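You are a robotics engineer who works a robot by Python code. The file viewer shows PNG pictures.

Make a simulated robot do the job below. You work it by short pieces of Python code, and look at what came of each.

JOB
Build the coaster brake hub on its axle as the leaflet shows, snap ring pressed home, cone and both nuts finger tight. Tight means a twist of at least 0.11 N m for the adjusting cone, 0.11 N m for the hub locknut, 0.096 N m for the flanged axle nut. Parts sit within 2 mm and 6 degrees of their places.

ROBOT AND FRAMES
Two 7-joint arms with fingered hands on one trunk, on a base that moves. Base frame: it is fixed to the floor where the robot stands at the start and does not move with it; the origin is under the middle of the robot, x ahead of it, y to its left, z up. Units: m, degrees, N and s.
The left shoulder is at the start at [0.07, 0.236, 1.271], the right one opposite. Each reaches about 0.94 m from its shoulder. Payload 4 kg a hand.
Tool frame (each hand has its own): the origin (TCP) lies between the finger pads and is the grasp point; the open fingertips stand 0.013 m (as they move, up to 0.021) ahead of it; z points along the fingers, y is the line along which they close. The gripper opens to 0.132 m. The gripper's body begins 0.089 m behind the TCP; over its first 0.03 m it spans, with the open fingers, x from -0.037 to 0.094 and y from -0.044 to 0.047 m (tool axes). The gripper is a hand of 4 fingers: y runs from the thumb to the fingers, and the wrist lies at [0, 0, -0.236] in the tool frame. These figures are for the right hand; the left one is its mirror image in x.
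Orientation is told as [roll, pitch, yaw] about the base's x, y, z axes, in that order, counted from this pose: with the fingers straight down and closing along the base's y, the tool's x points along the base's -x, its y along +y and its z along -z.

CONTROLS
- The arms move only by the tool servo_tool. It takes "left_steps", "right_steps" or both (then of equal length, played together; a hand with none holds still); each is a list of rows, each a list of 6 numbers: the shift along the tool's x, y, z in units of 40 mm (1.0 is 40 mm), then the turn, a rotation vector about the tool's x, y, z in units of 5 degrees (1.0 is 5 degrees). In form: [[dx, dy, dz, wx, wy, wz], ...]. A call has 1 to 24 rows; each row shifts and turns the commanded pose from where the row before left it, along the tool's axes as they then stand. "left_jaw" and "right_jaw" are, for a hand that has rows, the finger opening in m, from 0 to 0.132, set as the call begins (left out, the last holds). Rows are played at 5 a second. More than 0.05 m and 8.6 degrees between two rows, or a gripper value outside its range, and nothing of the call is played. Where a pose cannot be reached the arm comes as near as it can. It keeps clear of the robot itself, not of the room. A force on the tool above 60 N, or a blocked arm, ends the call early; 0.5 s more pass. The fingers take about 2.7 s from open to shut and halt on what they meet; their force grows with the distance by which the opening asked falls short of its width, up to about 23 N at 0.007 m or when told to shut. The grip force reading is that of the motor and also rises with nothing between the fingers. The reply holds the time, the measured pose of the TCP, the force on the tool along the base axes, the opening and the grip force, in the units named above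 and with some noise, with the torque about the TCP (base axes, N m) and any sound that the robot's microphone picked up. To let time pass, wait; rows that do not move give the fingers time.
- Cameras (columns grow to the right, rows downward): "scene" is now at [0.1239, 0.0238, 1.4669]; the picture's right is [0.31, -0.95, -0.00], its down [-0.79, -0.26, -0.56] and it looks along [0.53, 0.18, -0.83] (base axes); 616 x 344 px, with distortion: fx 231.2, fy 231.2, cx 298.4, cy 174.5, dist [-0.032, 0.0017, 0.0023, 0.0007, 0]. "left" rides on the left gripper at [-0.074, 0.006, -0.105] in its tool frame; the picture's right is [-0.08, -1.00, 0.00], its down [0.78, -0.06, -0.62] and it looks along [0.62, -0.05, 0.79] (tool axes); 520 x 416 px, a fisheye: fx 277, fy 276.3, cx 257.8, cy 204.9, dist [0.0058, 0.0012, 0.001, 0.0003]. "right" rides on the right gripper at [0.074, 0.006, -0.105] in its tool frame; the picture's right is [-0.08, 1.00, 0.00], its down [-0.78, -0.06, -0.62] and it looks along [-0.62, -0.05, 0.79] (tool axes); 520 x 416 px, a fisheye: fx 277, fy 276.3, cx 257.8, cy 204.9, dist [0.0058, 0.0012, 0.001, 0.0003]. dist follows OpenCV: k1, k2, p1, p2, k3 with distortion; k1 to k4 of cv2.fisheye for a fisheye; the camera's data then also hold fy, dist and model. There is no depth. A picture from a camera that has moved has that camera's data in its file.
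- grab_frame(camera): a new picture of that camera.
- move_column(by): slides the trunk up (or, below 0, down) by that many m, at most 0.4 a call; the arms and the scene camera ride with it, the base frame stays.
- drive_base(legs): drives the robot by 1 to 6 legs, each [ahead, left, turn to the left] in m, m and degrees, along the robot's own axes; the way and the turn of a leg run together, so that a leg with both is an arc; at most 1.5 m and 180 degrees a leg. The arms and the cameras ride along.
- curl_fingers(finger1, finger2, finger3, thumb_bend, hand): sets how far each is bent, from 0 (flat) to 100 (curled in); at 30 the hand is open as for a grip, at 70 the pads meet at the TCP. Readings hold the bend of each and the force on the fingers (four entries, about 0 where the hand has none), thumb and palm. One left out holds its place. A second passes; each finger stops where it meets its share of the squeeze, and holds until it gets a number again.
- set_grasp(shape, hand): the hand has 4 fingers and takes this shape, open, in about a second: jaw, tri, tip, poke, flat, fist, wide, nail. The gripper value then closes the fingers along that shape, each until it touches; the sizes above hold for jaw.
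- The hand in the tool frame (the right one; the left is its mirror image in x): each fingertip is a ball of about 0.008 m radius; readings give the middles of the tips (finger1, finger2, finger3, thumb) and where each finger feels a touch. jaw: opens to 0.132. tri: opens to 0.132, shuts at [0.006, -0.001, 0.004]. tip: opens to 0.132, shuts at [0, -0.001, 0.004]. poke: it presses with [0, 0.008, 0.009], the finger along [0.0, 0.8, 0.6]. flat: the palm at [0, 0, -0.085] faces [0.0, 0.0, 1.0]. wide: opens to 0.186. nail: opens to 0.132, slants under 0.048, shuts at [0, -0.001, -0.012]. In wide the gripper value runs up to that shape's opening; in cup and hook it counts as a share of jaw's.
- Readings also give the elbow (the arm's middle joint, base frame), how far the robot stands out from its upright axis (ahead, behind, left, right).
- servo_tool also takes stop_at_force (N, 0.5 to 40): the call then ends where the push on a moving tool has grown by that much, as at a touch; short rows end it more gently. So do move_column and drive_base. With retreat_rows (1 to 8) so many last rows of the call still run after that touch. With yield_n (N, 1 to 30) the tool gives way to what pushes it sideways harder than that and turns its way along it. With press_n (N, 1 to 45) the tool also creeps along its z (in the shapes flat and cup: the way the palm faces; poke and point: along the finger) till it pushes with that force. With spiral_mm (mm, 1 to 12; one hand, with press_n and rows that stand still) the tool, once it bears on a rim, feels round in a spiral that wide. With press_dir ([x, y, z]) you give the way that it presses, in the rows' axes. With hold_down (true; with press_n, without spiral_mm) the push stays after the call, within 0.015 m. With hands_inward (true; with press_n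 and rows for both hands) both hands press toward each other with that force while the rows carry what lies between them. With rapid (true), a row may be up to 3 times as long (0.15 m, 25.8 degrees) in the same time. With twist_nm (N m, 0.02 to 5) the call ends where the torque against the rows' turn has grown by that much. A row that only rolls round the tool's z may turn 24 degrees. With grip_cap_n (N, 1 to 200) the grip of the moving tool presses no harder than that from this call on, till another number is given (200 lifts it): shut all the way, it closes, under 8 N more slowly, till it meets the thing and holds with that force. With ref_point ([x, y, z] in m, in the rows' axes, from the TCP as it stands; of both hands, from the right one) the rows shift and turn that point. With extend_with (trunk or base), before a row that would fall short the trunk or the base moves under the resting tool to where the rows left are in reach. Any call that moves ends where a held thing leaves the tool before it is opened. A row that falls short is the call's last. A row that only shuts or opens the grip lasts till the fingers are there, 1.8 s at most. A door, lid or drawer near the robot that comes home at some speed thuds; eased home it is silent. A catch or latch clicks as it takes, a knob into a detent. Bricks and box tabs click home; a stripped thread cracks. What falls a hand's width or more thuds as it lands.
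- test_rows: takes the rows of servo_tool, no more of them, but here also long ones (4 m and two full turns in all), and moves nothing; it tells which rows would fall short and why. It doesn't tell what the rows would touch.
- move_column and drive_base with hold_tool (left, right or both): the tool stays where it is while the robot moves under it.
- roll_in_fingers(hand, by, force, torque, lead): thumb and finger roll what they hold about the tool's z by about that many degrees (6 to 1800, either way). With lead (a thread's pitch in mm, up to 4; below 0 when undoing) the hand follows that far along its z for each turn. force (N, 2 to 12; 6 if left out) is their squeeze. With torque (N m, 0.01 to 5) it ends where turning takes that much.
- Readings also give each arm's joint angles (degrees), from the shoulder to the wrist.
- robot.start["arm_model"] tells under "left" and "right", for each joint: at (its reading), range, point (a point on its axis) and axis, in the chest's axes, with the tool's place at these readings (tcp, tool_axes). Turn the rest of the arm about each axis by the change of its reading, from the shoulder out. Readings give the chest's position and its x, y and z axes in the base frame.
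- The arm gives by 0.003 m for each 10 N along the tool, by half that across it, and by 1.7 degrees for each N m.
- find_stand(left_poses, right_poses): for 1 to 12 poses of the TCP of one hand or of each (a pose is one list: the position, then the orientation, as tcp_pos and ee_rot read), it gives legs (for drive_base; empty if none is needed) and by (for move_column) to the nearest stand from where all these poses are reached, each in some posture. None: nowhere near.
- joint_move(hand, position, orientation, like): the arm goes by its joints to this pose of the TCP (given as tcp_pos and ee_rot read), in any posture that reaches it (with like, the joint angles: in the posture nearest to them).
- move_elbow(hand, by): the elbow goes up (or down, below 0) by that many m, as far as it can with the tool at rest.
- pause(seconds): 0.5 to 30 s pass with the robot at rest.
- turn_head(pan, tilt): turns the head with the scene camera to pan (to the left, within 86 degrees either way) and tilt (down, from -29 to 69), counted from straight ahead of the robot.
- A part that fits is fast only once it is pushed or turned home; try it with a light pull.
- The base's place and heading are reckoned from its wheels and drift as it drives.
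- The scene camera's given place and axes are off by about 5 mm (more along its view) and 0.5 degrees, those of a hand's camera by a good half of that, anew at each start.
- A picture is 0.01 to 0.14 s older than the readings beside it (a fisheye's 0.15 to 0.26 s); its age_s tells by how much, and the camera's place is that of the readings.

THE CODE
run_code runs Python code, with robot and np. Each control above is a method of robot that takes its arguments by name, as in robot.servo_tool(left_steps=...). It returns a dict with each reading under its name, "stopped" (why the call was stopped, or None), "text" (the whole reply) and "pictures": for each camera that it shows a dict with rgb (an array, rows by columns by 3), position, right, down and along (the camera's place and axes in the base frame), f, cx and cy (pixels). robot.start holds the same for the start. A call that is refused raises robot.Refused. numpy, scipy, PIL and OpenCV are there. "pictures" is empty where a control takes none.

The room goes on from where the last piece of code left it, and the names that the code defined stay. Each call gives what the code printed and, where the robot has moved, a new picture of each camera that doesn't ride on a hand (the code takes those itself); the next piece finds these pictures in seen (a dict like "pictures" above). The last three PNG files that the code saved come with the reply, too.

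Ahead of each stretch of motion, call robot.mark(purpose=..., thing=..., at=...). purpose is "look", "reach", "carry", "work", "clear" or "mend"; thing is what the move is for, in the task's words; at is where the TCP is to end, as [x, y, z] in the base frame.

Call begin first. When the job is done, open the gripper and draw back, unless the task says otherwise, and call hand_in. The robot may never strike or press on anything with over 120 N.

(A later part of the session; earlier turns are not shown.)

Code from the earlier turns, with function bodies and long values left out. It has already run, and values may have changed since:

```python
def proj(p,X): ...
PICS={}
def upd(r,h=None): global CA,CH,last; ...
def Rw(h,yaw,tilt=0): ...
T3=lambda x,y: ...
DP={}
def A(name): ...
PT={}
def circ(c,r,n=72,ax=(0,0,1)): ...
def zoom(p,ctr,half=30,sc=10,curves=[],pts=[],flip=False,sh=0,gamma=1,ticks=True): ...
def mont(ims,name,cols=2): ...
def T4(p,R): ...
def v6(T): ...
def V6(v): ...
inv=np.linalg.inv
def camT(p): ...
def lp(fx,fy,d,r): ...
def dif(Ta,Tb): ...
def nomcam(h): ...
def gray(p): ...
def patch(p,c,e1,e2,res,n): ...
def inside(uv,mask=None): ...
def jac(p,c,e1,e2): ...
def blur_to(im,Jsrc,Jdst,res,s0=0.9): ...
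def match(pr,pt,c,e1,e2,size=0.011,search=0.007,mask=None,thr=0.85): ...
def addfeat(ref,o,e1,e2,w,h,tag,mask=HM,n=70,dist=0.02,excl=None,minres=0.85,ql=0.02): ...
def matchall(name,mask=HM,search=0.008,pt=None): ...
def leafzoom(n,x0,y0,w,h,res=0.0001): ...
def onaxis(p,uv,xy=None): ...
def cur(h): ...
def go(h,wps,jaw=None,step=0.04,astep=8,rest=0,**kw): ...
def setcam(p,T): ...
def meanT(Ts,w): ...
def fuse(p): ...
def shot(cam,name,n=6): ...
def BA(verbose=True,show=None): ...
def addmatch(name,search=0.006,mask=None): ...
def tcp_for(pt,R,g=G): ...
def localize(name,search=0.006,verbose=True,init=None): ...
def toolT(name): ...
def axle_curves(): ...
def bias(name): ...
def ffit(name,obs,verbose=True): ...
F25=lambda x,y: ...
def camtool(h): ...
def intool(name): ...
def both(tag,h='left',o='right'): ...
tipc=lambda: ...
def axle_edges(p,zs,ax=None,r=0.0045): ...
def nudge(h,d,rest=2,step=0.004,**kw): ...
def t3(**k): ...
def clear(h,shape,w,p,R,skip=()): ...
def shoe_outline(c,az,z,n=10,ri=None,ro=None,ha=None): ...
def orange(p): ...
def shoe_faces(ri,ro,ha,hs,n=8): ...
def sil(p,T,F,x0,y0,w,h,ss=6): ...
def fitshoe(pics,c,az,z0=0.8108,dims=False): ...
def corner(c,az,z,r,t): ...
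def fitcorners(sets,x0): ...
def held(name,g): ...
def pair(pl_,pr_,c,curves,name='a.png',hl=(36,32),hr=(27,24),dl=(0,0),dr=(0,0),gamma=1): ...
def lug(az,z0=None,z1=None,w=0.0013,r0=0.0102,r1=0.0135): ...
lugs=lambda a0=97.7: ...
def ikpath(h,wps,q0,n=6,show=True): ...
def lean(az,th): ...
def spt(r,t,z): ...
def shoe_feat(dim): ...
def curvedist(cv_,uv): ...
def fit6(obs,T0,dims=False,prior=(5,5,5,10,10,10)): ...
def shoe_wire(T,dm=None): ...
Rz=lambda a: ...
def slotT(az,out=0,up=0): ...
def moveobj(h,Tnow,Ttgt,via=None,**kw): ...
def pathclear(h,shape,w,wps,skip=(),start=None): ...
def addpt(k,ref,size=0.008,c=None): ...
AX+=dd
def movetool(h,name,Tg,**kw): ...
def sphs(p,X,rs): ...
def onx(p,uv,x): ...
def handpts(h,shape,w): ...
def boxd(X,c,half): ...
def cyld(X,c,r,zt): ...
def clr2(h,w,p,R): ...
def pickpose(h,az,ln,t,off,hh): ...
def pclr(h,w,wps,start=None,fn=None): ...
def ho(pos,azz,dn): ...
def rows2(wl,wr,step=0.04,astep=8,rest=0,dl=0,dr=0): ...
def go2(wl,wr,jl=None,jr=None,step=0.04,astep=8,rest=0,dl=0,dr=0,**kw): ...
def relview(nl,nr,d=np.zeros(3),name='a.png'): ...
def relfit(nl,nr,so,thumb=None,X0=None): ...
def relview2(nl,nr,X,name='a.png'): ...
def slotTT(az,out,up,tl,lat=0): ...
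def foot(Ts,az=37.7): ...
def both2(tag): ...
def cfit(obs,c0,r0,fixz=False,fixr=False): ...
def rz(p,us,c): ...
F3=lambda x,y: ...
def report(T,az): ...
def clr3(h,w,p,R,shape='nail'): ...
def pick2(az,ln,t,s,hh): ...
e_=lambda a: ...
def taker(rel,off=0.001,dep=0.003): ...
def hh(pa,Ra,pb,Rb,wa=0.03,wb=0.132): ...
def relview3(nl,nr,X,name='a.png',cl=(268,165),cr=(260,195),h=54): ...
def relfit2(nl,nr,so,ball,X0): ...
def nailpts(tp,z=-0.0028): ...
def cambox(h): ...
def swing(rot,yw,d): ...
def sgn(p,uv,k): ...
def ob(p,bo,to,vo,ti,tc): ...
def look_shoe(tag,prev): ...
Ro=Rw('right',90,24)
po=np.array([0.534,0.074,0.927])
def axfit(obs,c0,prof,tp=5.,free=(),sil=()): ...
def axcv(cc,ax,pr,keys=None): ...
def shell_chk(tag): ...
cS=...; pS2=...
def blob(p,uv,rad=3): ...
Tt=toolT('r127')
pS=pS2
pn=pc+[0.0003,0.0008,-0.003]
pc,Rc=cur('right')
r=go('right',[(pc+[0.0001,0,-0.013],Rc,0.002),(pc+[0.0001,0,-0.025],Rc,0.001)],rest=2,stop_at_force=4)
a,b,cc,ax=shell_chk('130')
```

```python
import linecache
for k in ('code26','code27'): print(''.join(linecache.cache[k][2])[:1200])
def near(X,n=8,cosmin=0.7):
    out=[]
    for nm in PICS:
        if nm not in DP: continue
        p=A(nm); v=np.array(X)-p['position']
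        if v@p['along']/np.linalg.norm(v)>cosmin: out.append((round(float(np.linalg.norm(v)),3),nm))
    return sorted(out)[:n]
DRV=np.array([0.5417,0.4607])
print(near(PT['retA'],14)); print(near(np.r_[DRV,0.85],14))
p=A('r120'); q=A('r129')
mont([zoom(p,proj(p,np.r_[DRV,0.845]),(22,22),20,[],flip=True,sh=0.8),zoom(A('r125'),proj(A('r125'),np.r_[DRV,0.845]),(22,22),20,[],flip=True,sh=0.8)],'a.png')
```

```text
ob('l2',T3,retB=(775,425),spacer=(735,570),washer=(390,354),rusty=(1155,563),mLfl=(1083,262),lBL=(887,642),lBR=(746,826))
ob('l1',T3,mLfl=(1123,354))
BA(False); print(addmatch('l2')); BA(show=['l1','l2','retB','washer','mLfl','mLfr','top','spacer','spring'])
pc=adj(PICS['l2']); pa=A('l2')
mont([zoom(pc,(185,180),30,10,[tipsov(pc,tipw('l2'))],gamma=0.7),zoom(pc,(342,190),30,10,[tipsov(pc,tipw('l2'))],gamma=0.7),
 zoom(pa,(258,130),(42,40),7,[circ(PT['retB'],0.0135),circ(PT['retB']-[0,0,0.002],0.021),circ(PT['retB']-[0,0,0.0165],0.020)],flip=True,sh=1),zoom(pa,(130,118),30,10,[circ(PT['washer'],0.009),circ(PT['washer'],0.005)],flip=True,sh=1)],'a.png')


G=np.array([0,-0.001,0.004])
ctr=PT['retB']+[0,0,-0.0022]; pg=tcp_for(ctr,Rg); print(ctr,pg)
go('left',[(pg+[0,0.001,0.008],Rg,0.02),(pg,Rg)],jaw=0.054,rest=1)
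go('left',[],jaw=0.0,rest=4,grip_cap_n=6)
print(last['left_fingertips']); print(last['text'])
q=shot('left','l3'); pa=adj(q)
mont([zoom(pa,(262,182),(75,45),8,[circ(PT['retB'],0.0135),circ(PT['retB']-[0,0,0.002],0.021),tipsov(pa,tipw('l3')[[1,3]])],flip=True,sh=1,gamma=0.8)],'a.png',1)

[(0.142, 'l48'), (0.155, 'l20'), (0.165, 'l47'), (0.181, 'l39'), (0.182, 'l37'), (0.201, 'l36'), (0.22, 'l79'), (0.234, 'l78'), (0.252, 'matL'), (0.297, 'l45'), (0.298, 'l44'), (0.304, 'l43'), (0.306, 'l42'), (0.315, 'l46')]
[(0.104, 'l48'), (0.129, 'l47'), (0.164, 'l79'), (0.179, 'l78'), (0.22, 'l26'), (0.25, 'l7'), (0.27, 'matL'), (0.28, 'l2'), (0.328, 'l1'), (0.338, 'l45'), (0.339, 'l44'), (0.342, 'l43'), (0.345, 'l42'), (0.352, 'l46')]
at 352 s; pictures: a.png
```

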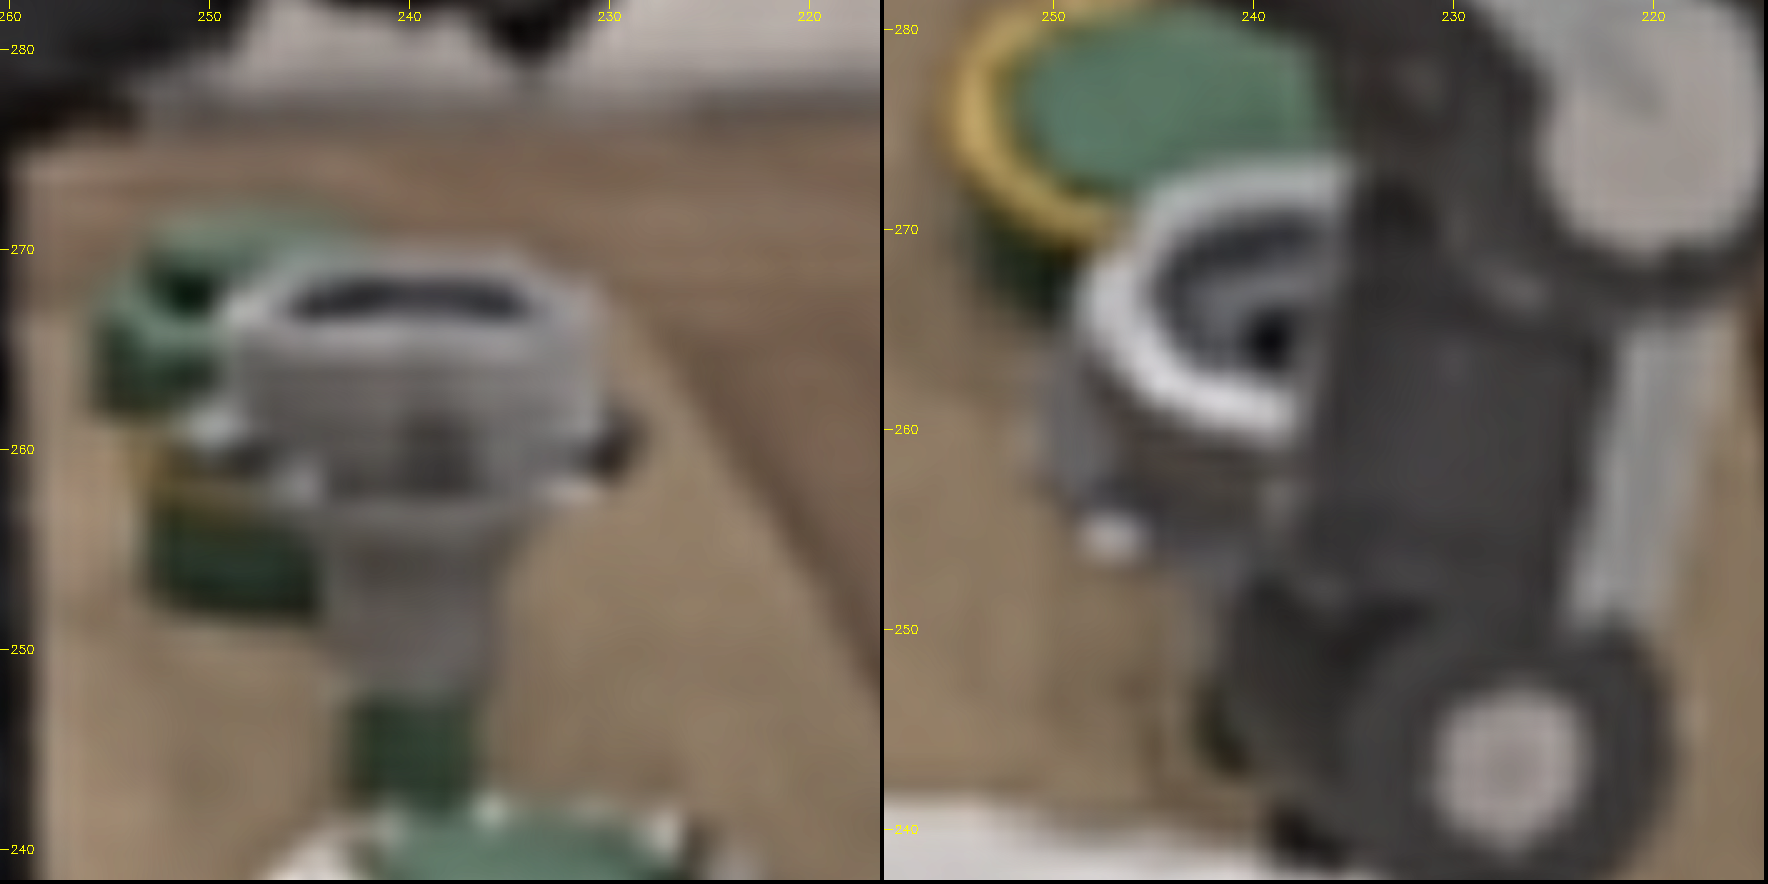

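```python
pR,RR=cur('right')
robot.mark(purpose='clear',thing='hub shell',at=[float(v) for v in po])
r=go('right',[],jaw=0.085,rest=4)
RA=PT['retA'].copy(); RgA=Rw('left',90,0); NLt=np.array([0,-0.0025,-0.003])
pgA=RA+[0,0,-0.0022-0.0015]-RgA@NLt
print(pgA,clr2('left',0.046,pgA,RgA),clear('left','nail',0.046,pgA,RgA,skip=('retA',)))
robot.mark(purpose='reach',thing='second large ball retainer',at=[float(v) for v in pgA])
r=upd(robot.set_grasp(shape='nail',hand='left'),'left')
wr=[(pR+[0,0,0.014],RR,0.007),(pR+e_(277.7)*0.045+[0,0,0.022],Rw('right',90,8),0.02),(po+[0,0,0.005],Ro,0.025)]
wl=[(np.array([0.525,0.36,0.905]),Rw('left',96,10),0.02),(pgA+[0,0,0.045],RgA,0.02),(pgA+[0,0,0.02],RgA,0.01)]
r=go2(wl,wr,jl=0.046,jr=0.11,rest=2,astep=6)
a,b=both('131')
cv_=[circ(RA,0.0135),circ(RA-[0,0,0.0022],0.021),circ(RA-[0,0,0.0165],0.020)]
cs=np.r_[AX[:2],0.9186]; cv2_=axcv(cs,[0,0,1],pS,('t','f','lm','b'))
mont([zoom(a,proj(a,RA)+[0,15],(80,60),6,cv_,[held('l131',NLt)],flip=True,sh=0.7),zoom(b,proj(b,cs-[0,0,0.028]),(45,45),10,cv2_,flip=True,sh=0.7)],'a.png')
print(r['left_fingertips'],bias('l131')*1000)
```

```text
t=354.1 right pos=[0.5221, 0.1892, 0.9162] rot=[-0.1, 0.2, 97.6] F=[-0.5, 0.0, 0.3] M=[0.0, 0.04, 0.02] open=0.0853 grip=0.2 ff=[0.0, 0.0, 0.1, 0.1, 0.0, 0.0] || right joints allow a turn about the tool's z of: [190.0, -180.0]
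   read-cmd [-0.4 -0.5 -0.3  0.  -0.1  0. ]
[0.5478 0.3927 0.8186] {'table': 20.1, 'leaf': 19.1, 'arm': 154.7, 'mat': 13.6, 'peg': 61.4, 'ret': 1.1, 'axle': 145.7} (0.008, 'pegLow')
t=355.1 left pos=[0.5009, 0.3145, 0.9162] rot=[-0.2, 23.9, 109.6] F=[0.1, 0.9, -0.4] M=[0.03, 0.0, 0.0] open=0.1319 grip=0.0 ff=[0.0, 0.0, 0.1, 0.1, 0.1, 0.1] 
t=358.4 left pos=[0.5488, 0.3914, 0.8395] rot=[-0.3, -0.2, 97.6] F=[0.1, -0.2, -0.5] M=[0.06, 0.01, 0.01] open=0.0436 grip=0.0 ff=[0.1, 0.0, 0.0, 0.0, 0.0, 0.0] || left joints allow a turn about the tool's z of: [150.0, -210.0] | right joints allow a turn about the tool's z of: [210.0, -150.0]
t=358.4 right pos=[0.5325, 0.0748, 0.9286] rot=[-0.1, -24.0, 97.6] F=[-0.5, -0.6, 0.1] M=[-0.02, -0.02, 0.01] open=0.1111 grip=0.0 ff=[0.1, 0.0, 0.1, 0.1, 0.1, 0.0] || left joints allow a turn about the tool's z of: [150.0, -210.0] | right joints allow a turn about the tool's z of: [210.0, -150.0]
   read-cmd left [ 1.  -1.3  0.9  0.2 -0.3 -0.1]
   read-cmd right [-1.5  0.8 -3.4  0.  -0.1 -0.1]
l131 7 [ 1.39 -1.28  1.18  0.17 -0.2  -0.04] +- [0.25 0.13 0.19 0.06 0.08 0.08] med 0.25
r131 26 [-1.56 -0.98 -1.67 -0.13  0.   -0.  ] +- [0.14 0.12 0.16 0.04 0.04 0.04] med 0.06
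[[-0.0226, 0.1019, -0.0107], [0.0001, 0.0305, -0.0111], [0.0228, 0.1007, -0.0113], [0.0002, -0.0319, -0.0133]] [ 1.8979 -1.9079  1.7048]
at 358 s; pictures: scene, a.png
```

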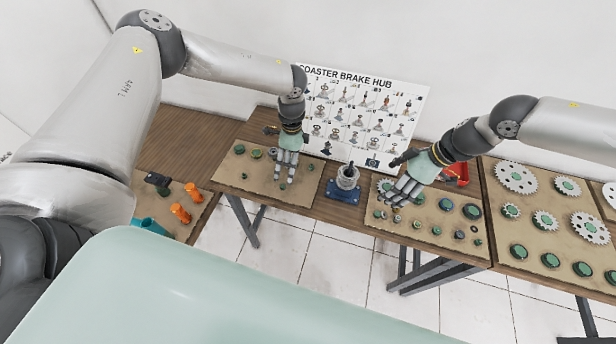

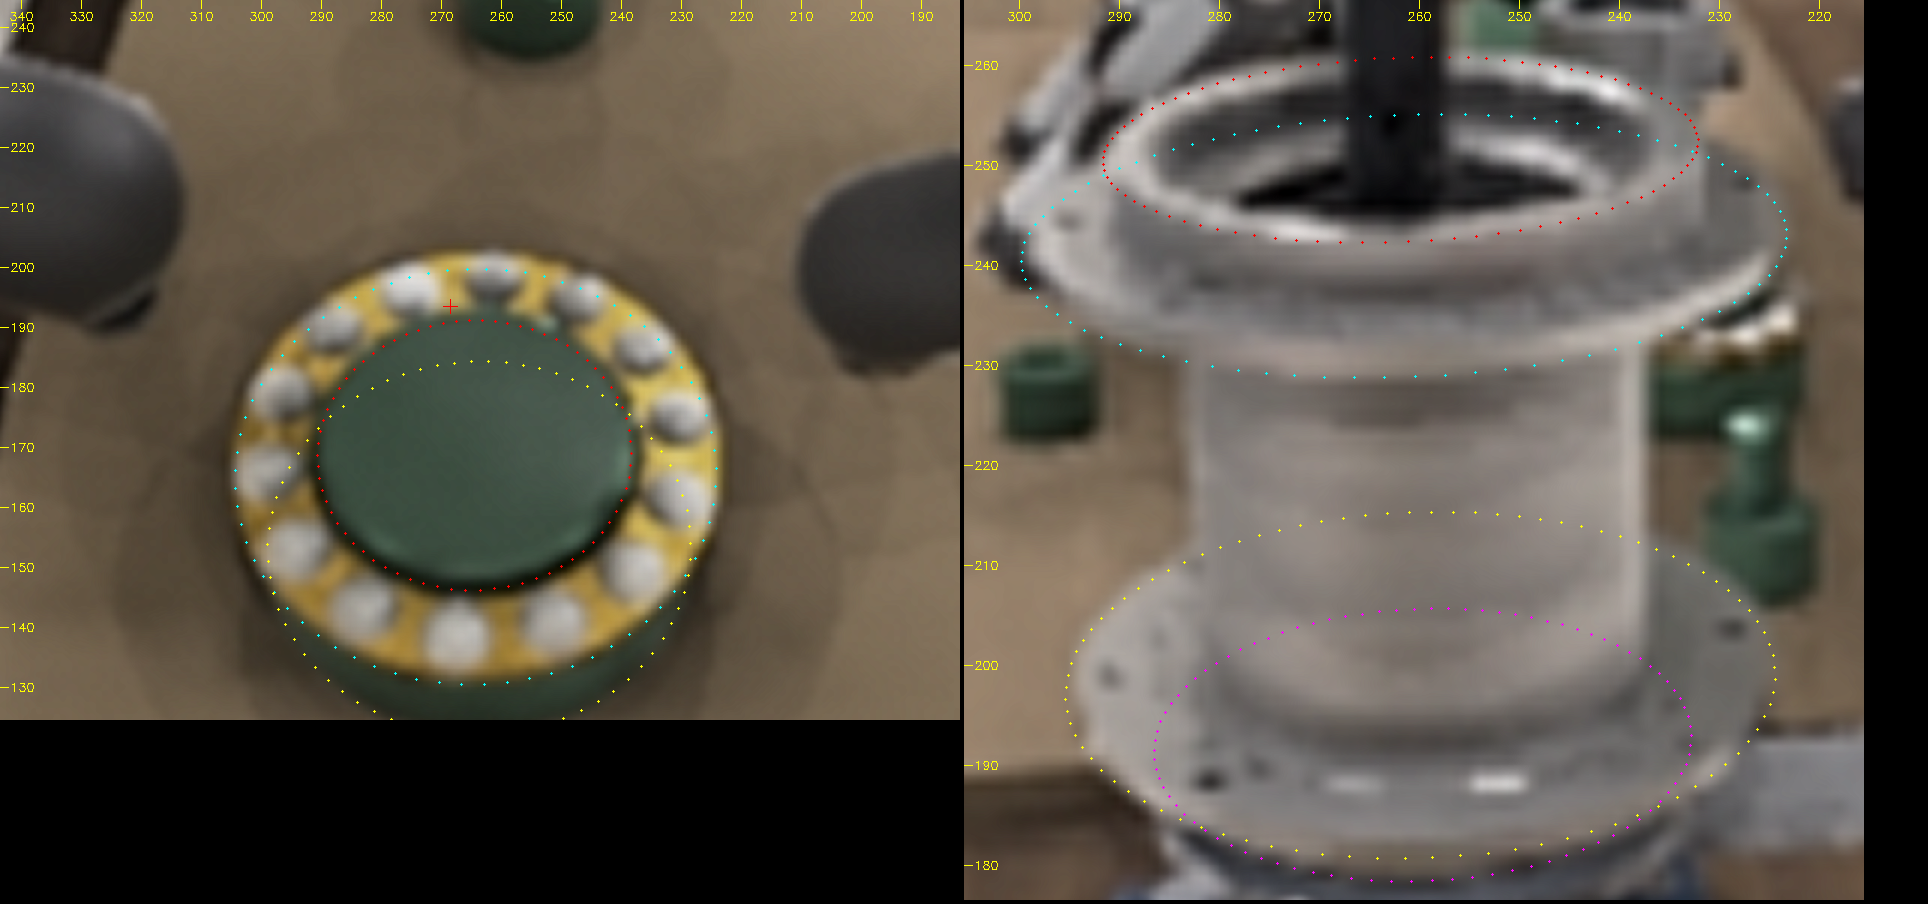

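```python
ims=[]
for n,hf in (('r120',16),('r127',20),('l131',48)):
    p=A(n); ims.append(zoom(p,proj(p,RA-[0,0,0.004]),(hf,hf),int(320/hf),[circ(RA,0.0135),circ(RA-[0,0,0.0022],0.021)],flip=True,sh=0.7))
mont(ims,'a.png',3)
print(A('l131')['position'],toolT('l131')[:3,3])
```

```text
[0.5309 0.4632 0.9485] [0.5497 0.3908 0.8403]
at 358 s; pictures: a.png
```

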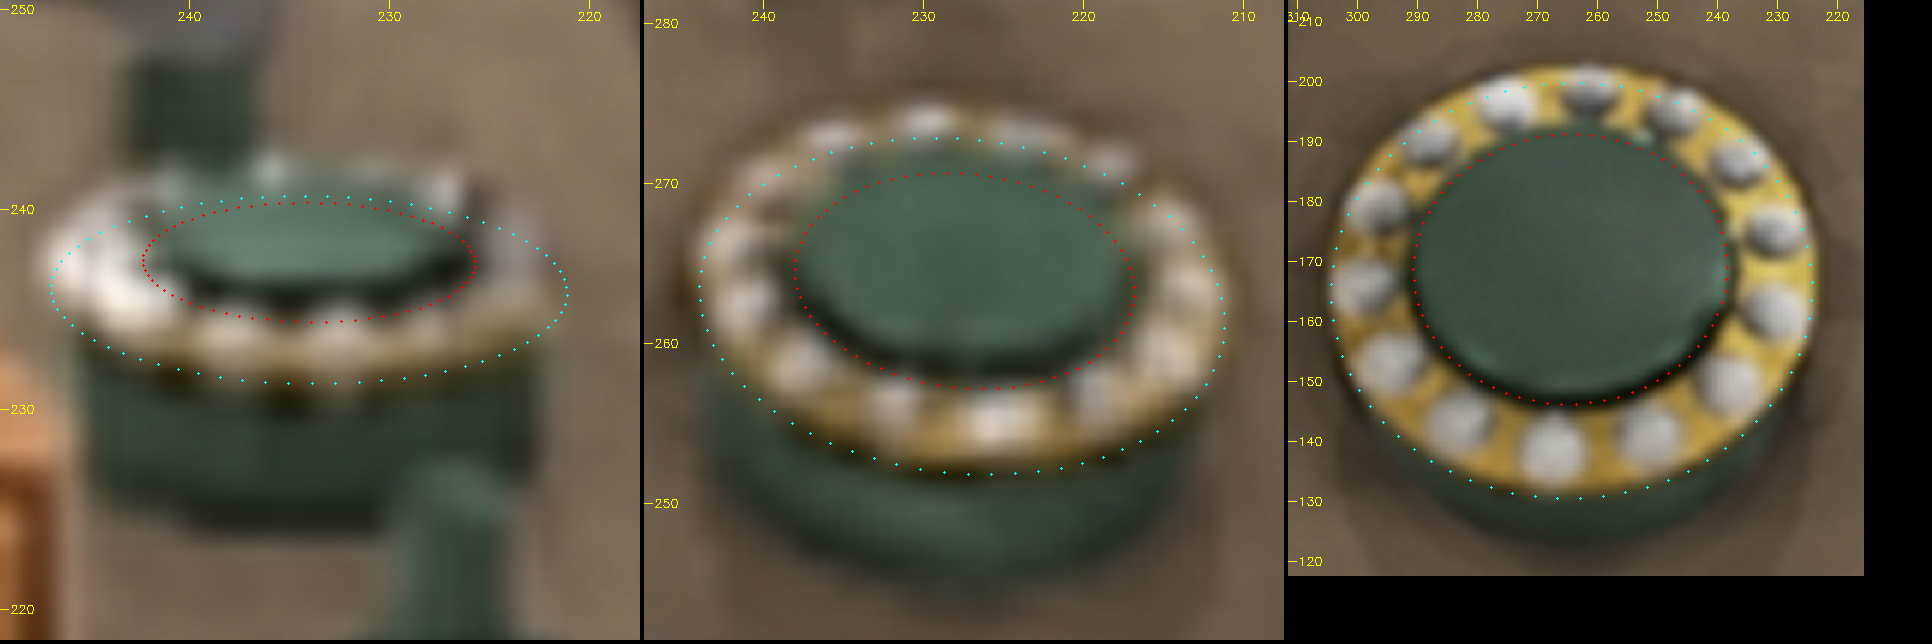

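```python
Tg=T4(np.r_[RA[:2],0.8223]-RgA@np.array([0,-0.002,-0.003]),RgA)
r=movetool('left','l131',Tg,via=[(0,0,0.005)],step=0.003,rest=2)
a,b=both('132'); print(dif(toolT('l132'),Tg))
mont([zoom(a,proj(a,RA),(80,60),10,[circ(np.r_[RA[:2],0.8248],0.021)],[held('l132',NLt)],flip=True,sh=0.7)],'a.png',1)
```

```text
t=359.7 left pos=[0.5476, 0.3939, 0.818] rot=[0.2, -0.1, 97.5] F=[0.4, 0.6, 0.9] M=[-0.06, 0.0, 0.01] open=0.0436 grip=0.0 ff=[0.0, 0.0, 0.0, 0.0, 0.0, 0.1] || left joints allow a turn about the tool's z of: [150.0, -220.0]
   read-cmd [ 1.2 -0.8  0.4  0.4 -0.1 -0.3]
l132 3 [ 0.65 -0.62  0.82  0.12 -0.08  0.04] +- [0.42 0.2  0.31 0.12 0.14 0.15] med 0.16
r132 26 [-1.46  0.64 -1.6  -0.14  0.04  0.01] +- [0.14 0.12 0.16 0.04 0.04 0.04] med 0.05
[-0.7121  0.8724 -0.7015 -0.0071  0.1843  0.025 ]
at 360 s; pictures: scene, a.png
```

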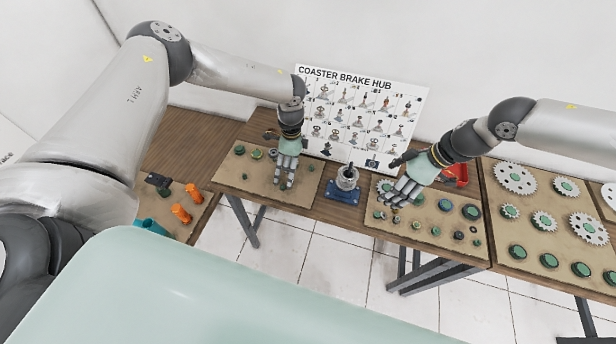

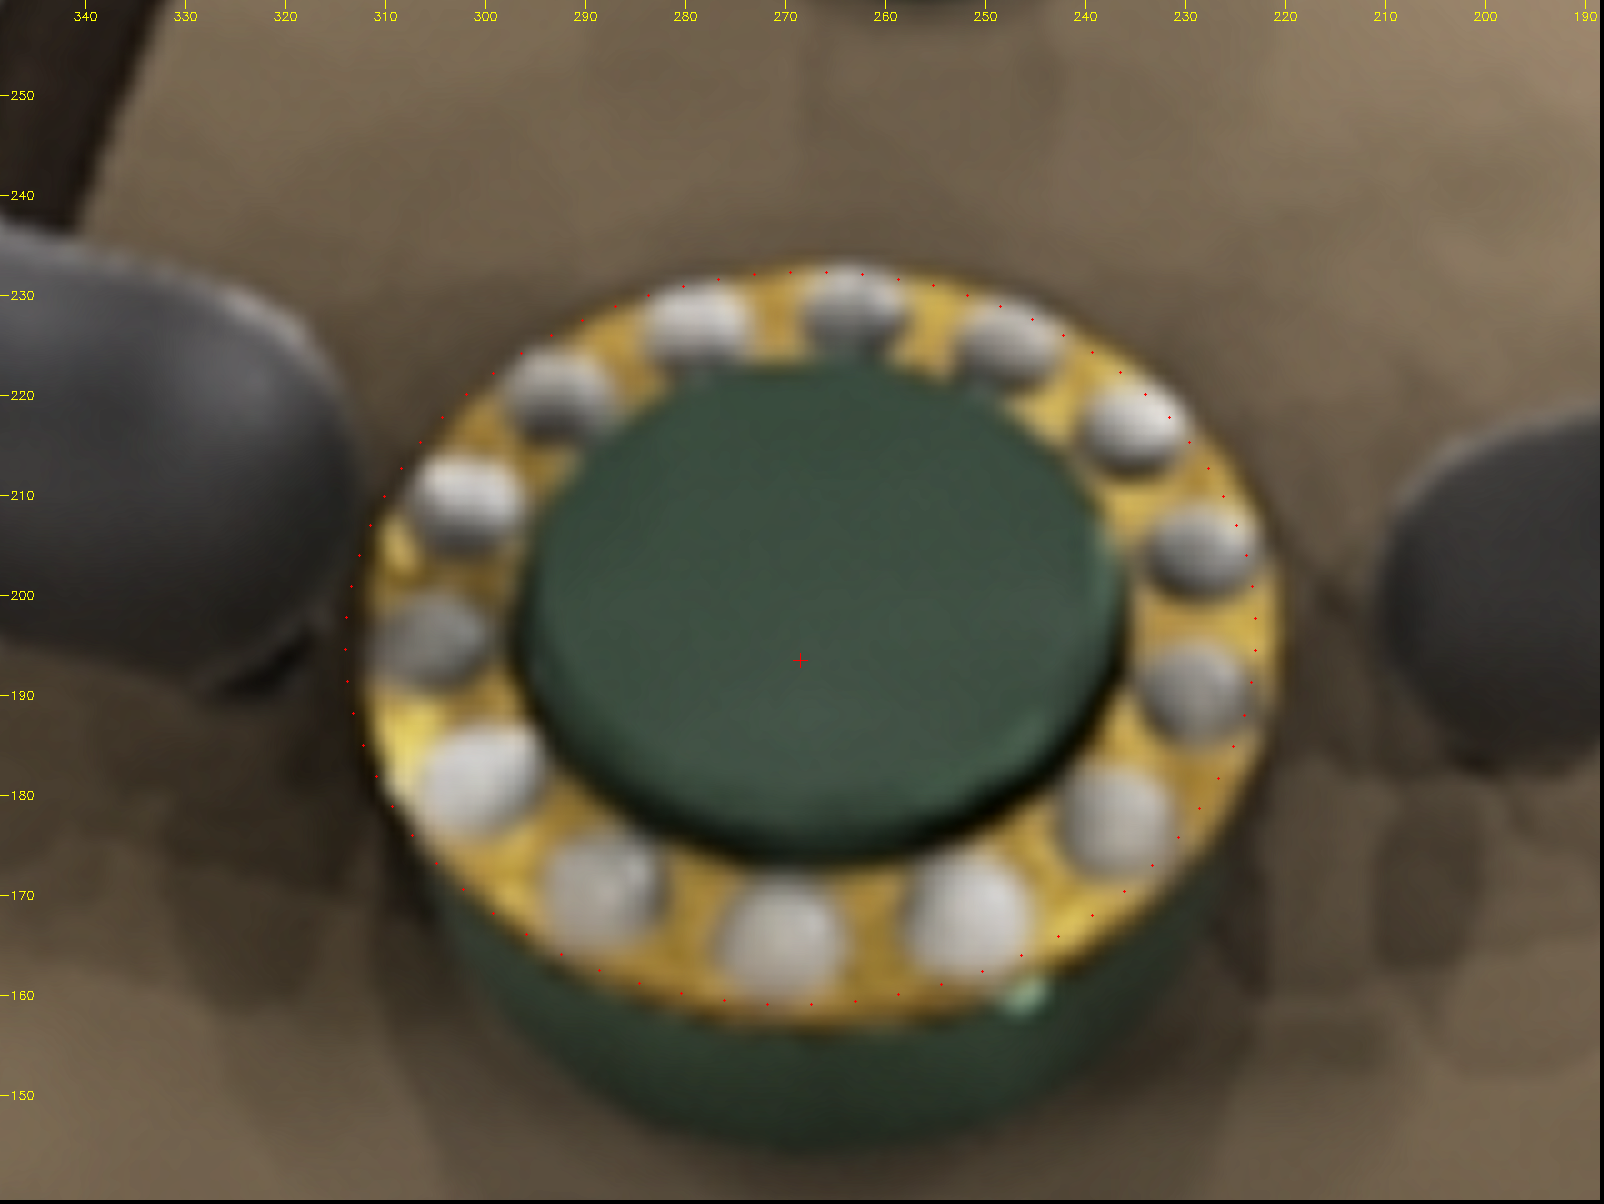

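```python
r=go('left',[],jaw=0.0,rest=4,grip_cap_n=5)
print(r['left_fingertips'],r.get('left_touch'))
a,b=both('133')
mont([zoom(a,proj(a,RA),(80,60),10,[circ(np.r_[RA[:2],0.8248],0.021)],[held('l133',NLt)],flip=True,sh=0.7)],'a.png',1)
```

```text
t=361.6 left pos=[0.5484, 0.3944, 0.8196] rot=[0.1, -0.1, 97.5] F=[1.3, 0.1, 2.3] M=[0.05, -0.04, 0.01] open=0.0349 grip=5.0 ff=[0.0, 4.0, 0.0, 0.1, 4.7, 0.0] || left joints allow a turn about the tool's z of: [150.0, -220.0]
   read-cmd [ 2.  -0.3  2.   0.4 -0.2 -0.3]
[[-0.0229, 0.0836, 0.0006], [-0.0001, 0.0252, -0.0113], [0.0234, 0.0878, -0.0015], [-0.0007, -0.0285, -0.0134]] [None, [-0.0004, 0.0201, -0.0055], None, [-0.0006, -0.0206, -0.0045]]
l133 3 [ 0.5  -0.91  1.14  0.13 -0.11  0.02] +- [0.42 0.2  0.31 0.12 0.14 0.15] med 0.17
r133 26 [-1.41  0.58 -1.56 -0.13  0.03  0.01] +- [0.14 0.13 0.17 0.04 0.04 0.04] med 0.05
at 362 s; pictures: scene, a.png
```

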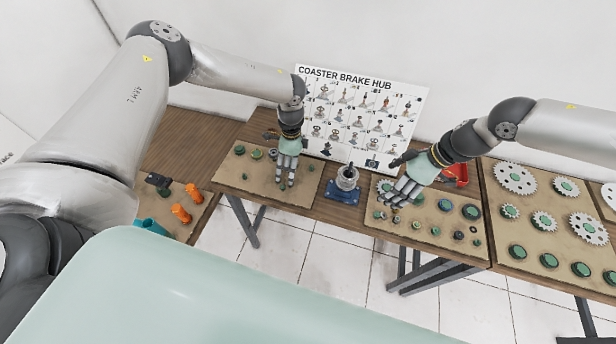

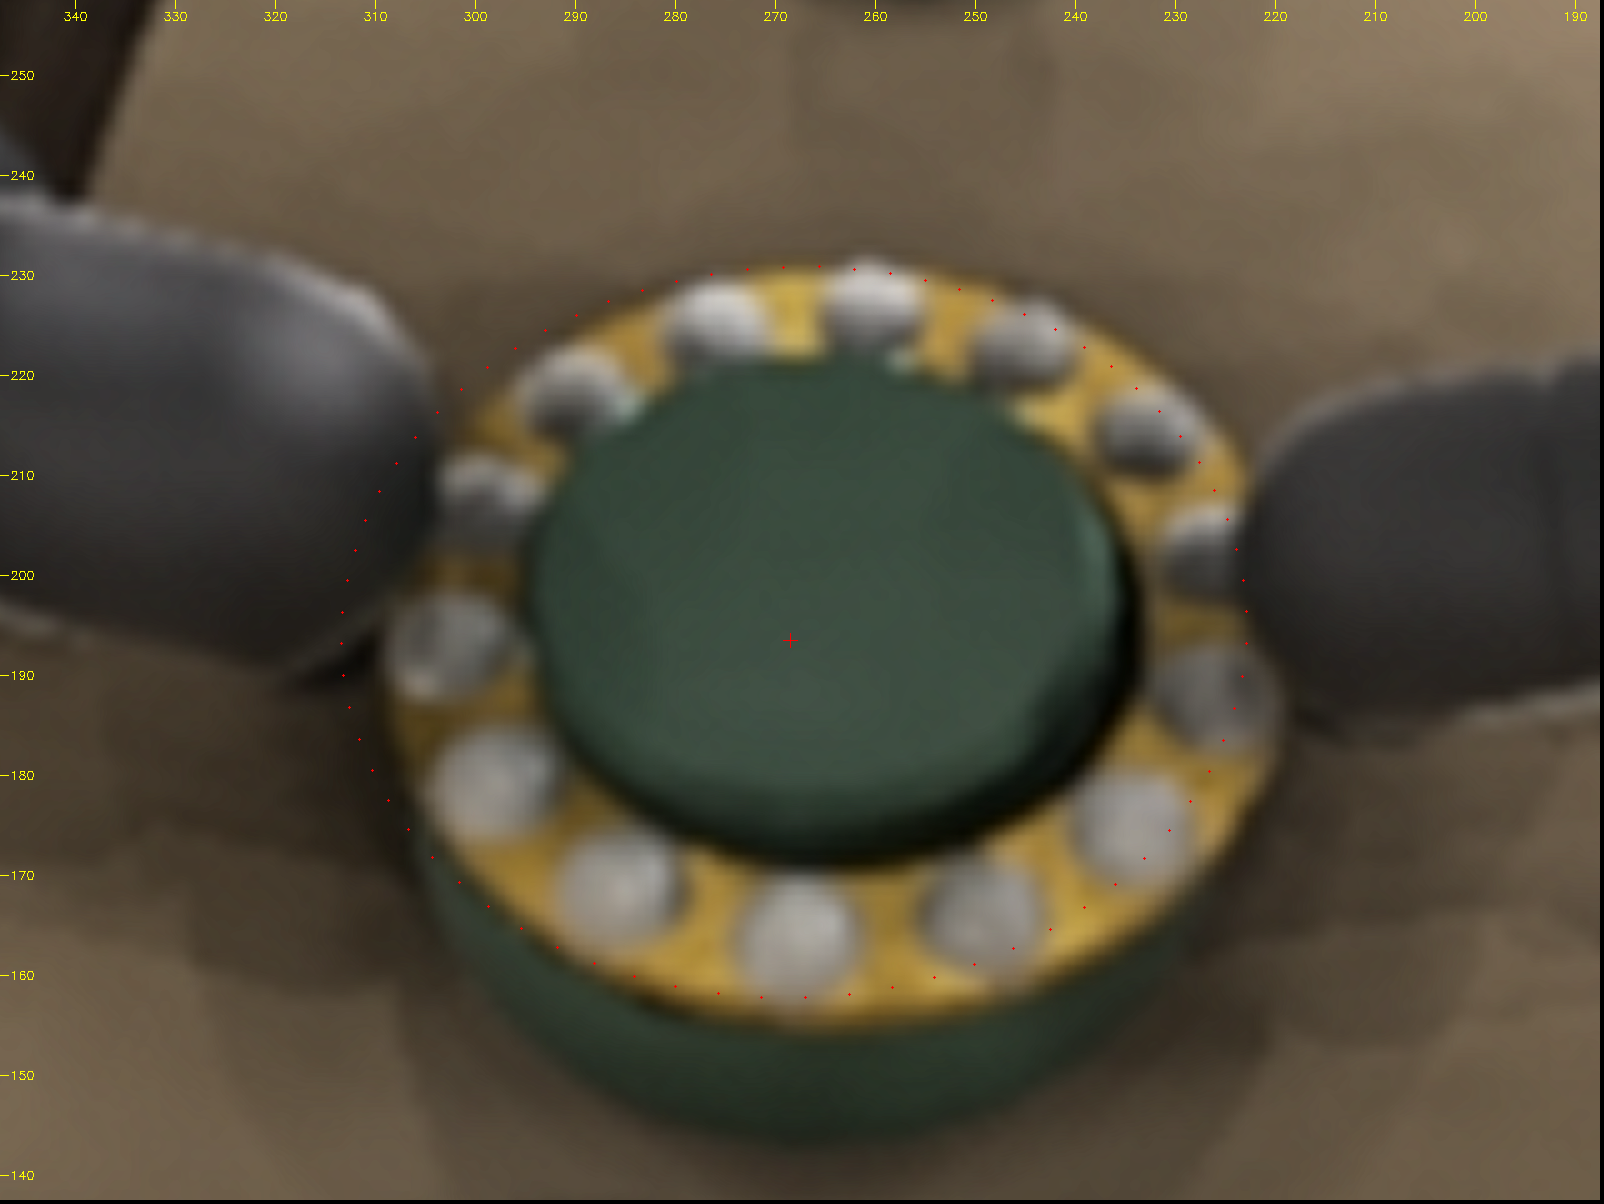

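```python
pc,Rc=cur('left')
robot.mark(purpose='carry',thing='second large ball retainer',at=[float(AX[0]),float(AX[1]),0.917])
r=go('left',[(pc+[0,0,0.006],Rc,0.002),(pc+[0,0,0.016],Rc,0.005)],rest=1)
print(r['left_fingertips'],r.get('left_touch'))
shot('left','l134'); a=intool('l134')
mont([zoom(a,(264,195),(80,60),10,[circ([0,-0.0003,-0.0055],0.021)],flip=True,sh=0.7)],'a.png',1)
```

```text
t=363.3 left pos=[0.5488, 0.3933, 0.8345] rot=[0.2, -0.1, 97.5] F=[0.8, 0.1, 0.4] M=[0.04, -0.02, 0.01] open=0.0338 grip=5.1 ff=[0.0, 4.2, 0.1, 0.0, 4.1, 0.0] || left joints allow a turn about the tool's z of: [150.0, -220.0]
   read-cmd [ 2.4 -1.4  0.9  0.4 -0.1 -0.3]
[[-0.0233, 0.0823, 0.0021], [-0.0003, 0.0248, -0.0102], [0.0232, 0.0822, 0.002], [0.0005, -0.0263, -0.0138]] [None, [0.0006, 0.0217, -0.0029], None, [0.0002, -0.0215, -0.0031]]
at 363 s; pictures: scene, a.png
```

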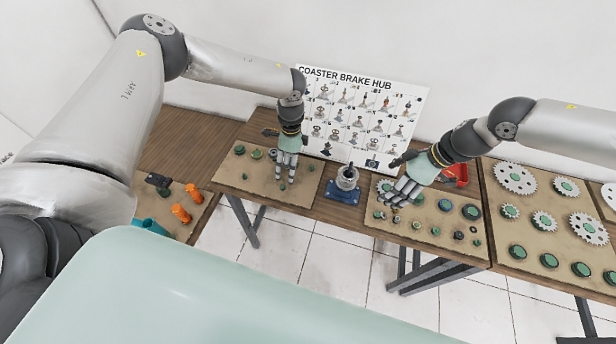

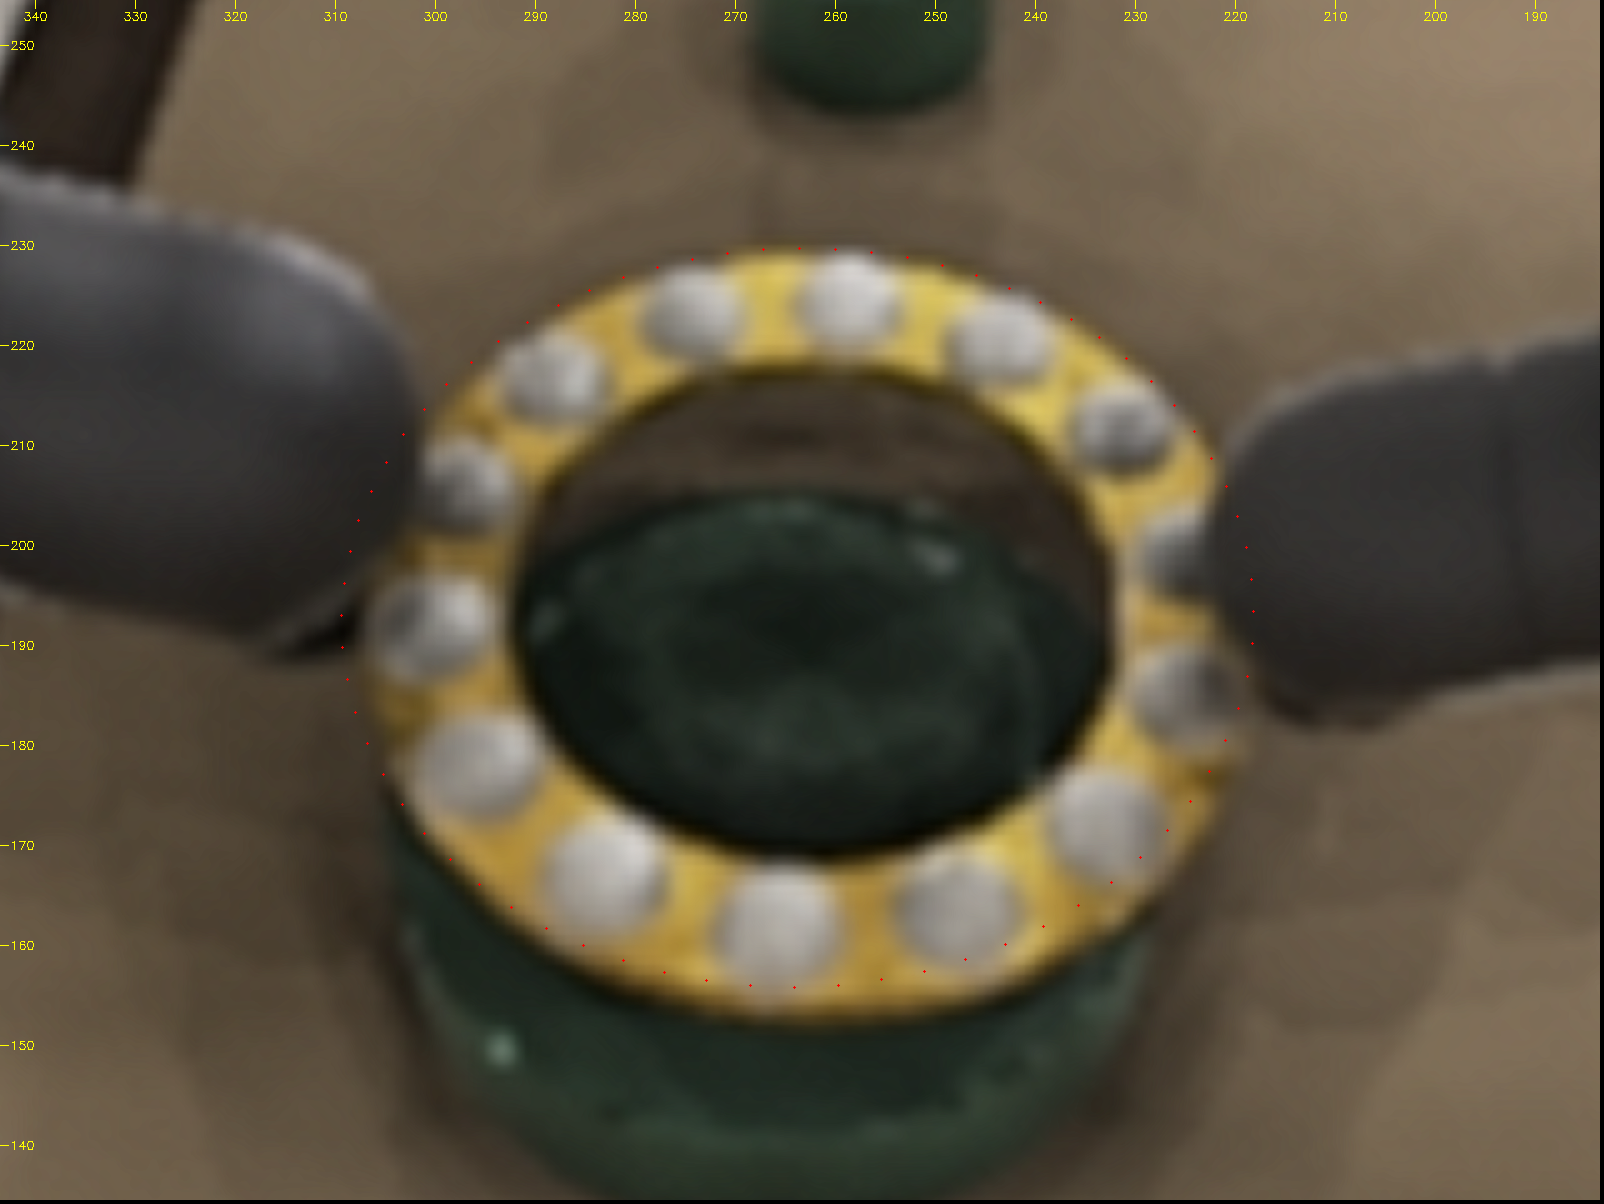

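```python
gR=np.array([-0.0003,0.0005,-0.004]); Rr=Rw('left',90,0)
pc,Rc=cur('left'); bs=np.array([0.001,-0.0005,0.001])
pa=np.r_[AX[:2],0.984]-Rr@gR-bs
w=[(pc+[0,-0.005,0.035],Rr,0.02),(np.array([0.538,0.32,0.94]),Rr,0.035),(np.array([0.527,0.245,0.981]),Rr,0.035),(pa+[0.001,0.008,0.001],Rr,0.025),(pa,Rr,0.008),(pa+[0,0,-0.045],Rr,0.015),(pa+[0,0,-0.057],Rr,0.006)]
r=go('left',w,rest=2)
print(r.get('left_touch'))
a,b=both('135')
cc=held('l135',gR); print(cc,(cc[:2]-AX[:2])*1000)
cv_=[circ(cc,0.0208),circ(np.r_[AX[:2],0.9186],0.025),circ(np.r_[AX[:2],0.9186],0.0213),circ(np.r_[AX[:2],cc[2]],0.0208)]
mont([zoom(a,proj(a,cc)+[0,-8],(62,56),8,cv_,flip=True,sh=0.7),zoom(b,proj(b,cc-[0,0,0.004]),(40,28),12,cv_,flip=True,sh=0.7)],'a.png')
```

```text
t=368.0 left pos=[0.5212, 0.192, 0.9237] rot=[-0.3, -0.3, 97.6] F=[-0.4, -0.1, 0.3] M=[0.0, -0.01, 0.03] open=0.0338 grip=4.9 ff=[0.0, 4.5, 0.0, 0.0, 4.5, 0.0] || left joints allow a turn about the tool's z of: [180.0, -190.0]
   read-cmd [-0.5 -1.2  1.7  0.3 -0.3 -0.1]
[None, [0.0001, 0.0201, -0.0026], None, [-0.0001, -0.0212, -0.0046]]
l135 15 [ 0.01 -0.17 -0.44  0.14 -0.21 -0.15] +- [0.13 0.18 0.24 0.06 0.08 0.05] med 0.10
r135 26 [-1.23  0.41 -1.65 -0.08  0.02  0.  ] +- [0.14 0.13 0.17 0.04 0.04 0.04] med 0.07
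[0.5212 0.1926 0.9261] [-0.9745 -0.3062]
at 368 s; pictures: scene, a.png
```

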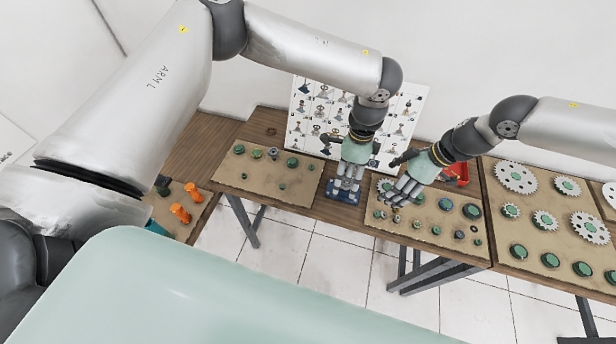

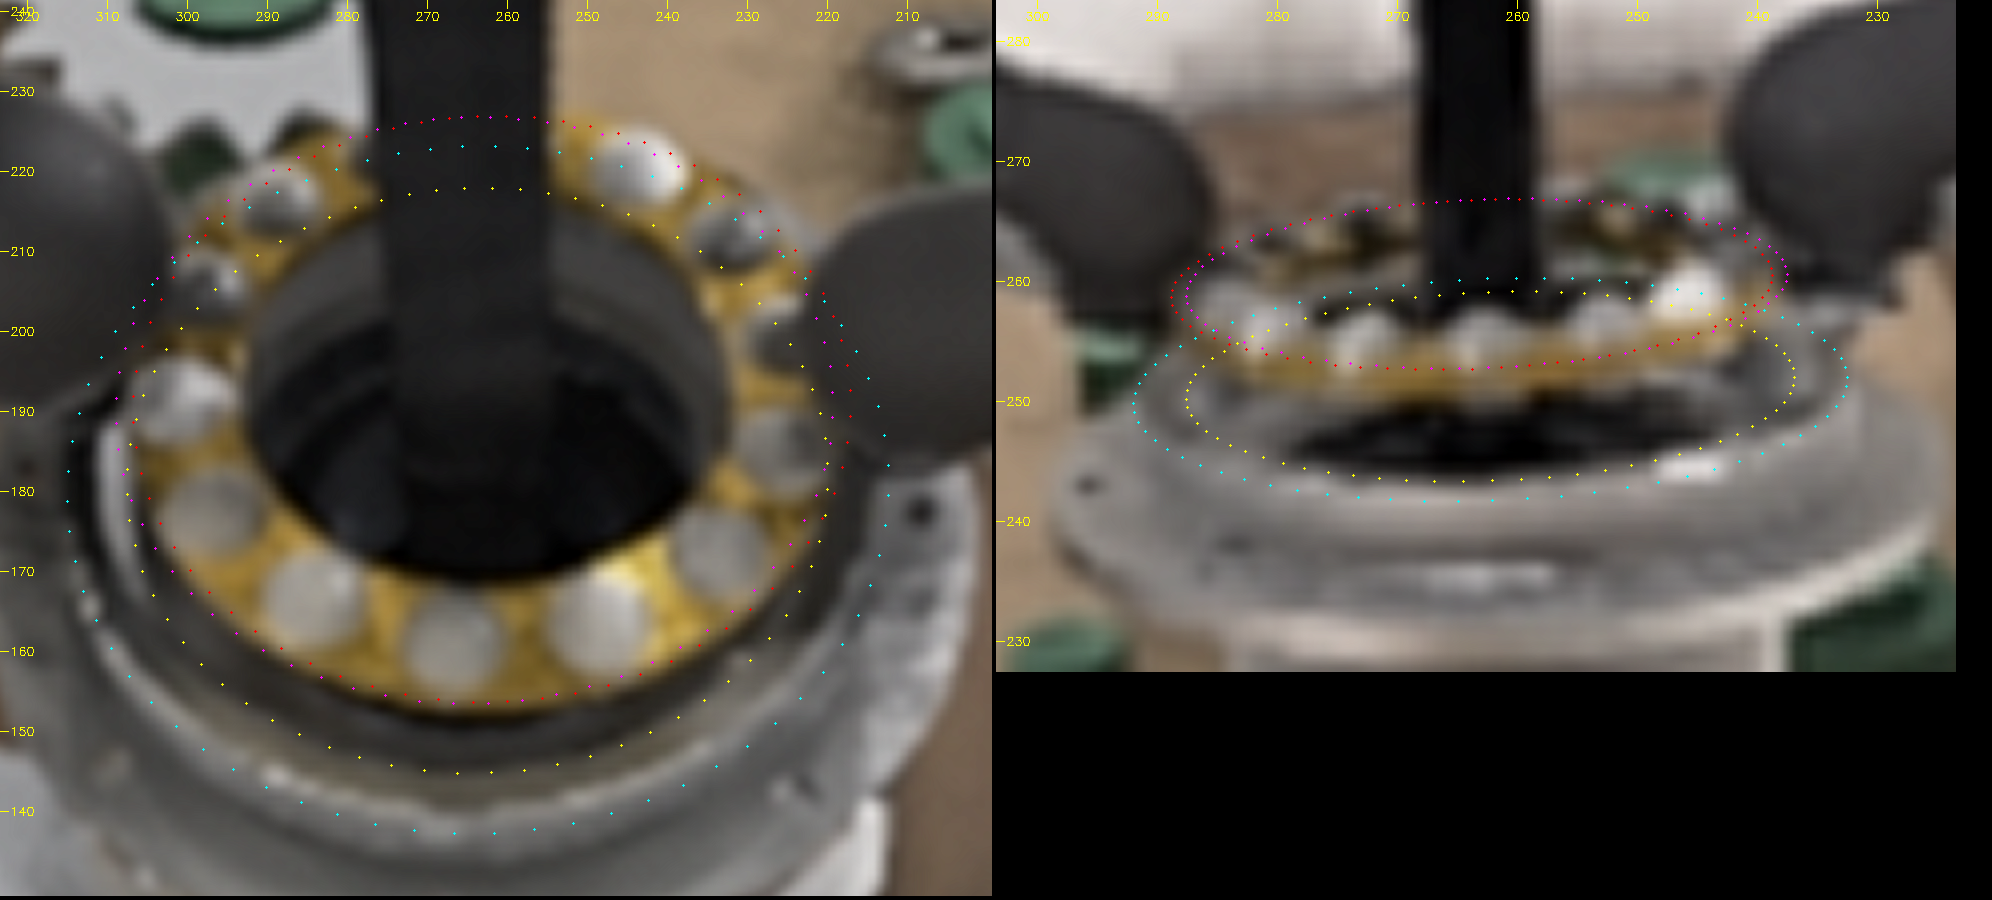

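```python
pc,Rc=cur('left')
r=go('left',[(pc+[0.0007,0,-0.002],Rc,0.001),(pc+[0.0007,0,-0.008],Rc,0.0008)],rest=2,stop_at_force=2)
print(r.get('left_touch'))
a,b=both('136')
cc=held('l136',gR); print(cc,(cc[:2]-AX[:2])*1000)
cv_=[circ(cc,0.0208),circ(np.r_[AX[:2],0.9186],0.025),circ(np.r_[AX[:2],0.9186],0.0213)]
mont([zoom(a,proj(a,cc)+[0,-8],(60,56),8,cv_,flip=True,sh=0.7),zoom(b,proj(b,cc-[0,0,0.004]),(40,28),12,cv_,flip=True,sh=0.7)],'a.png')
```

```text
t=370.8 left pos=[0.5237, 0.1931, 0.9162] rot=[-0.3, -0.3, 97.6] F=[-0.6, 0.5, -0.6] M=[-0.01, 0.01, -0.03] open=0.0336 grip=4.7 ff=[0.1, 5.2, 0.1, 0.1, 4.9, 0.0] STOPPED: stopped in row 12 (left hand): the force on the tool changed by as much as was asked; the commanded pose now lies on the row's line, as far along as the tool got || left joints allow a turn about the tool's z of: [180.0, -190.0] | stopped in row 12 (left hand): the force on the tool changed by as much as was asked; the commanded pose now lies on the row's line, as far along as the tool got
[None, [0.0002, 0.02, -0.0044], None, [-0.0004, -0.0207, -0.0036]]
l136 14 [-0.46  0.34 -0.26 -0.06 -0.   -0.08] +- [0.13 0.19 0.26 0.07 0.09 0.05] med 0.08
r136 26 [-1.15  0.45 -1.74 -0.07 -0.02 -0.01] +- [0.14 0.13 0.17 0.04 0.04 0.04] med 0.06
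[0.5221 0.1933 0.92  ] [-0.1317  0.351 ]
at 371 s; pictures: scene, a.png
```

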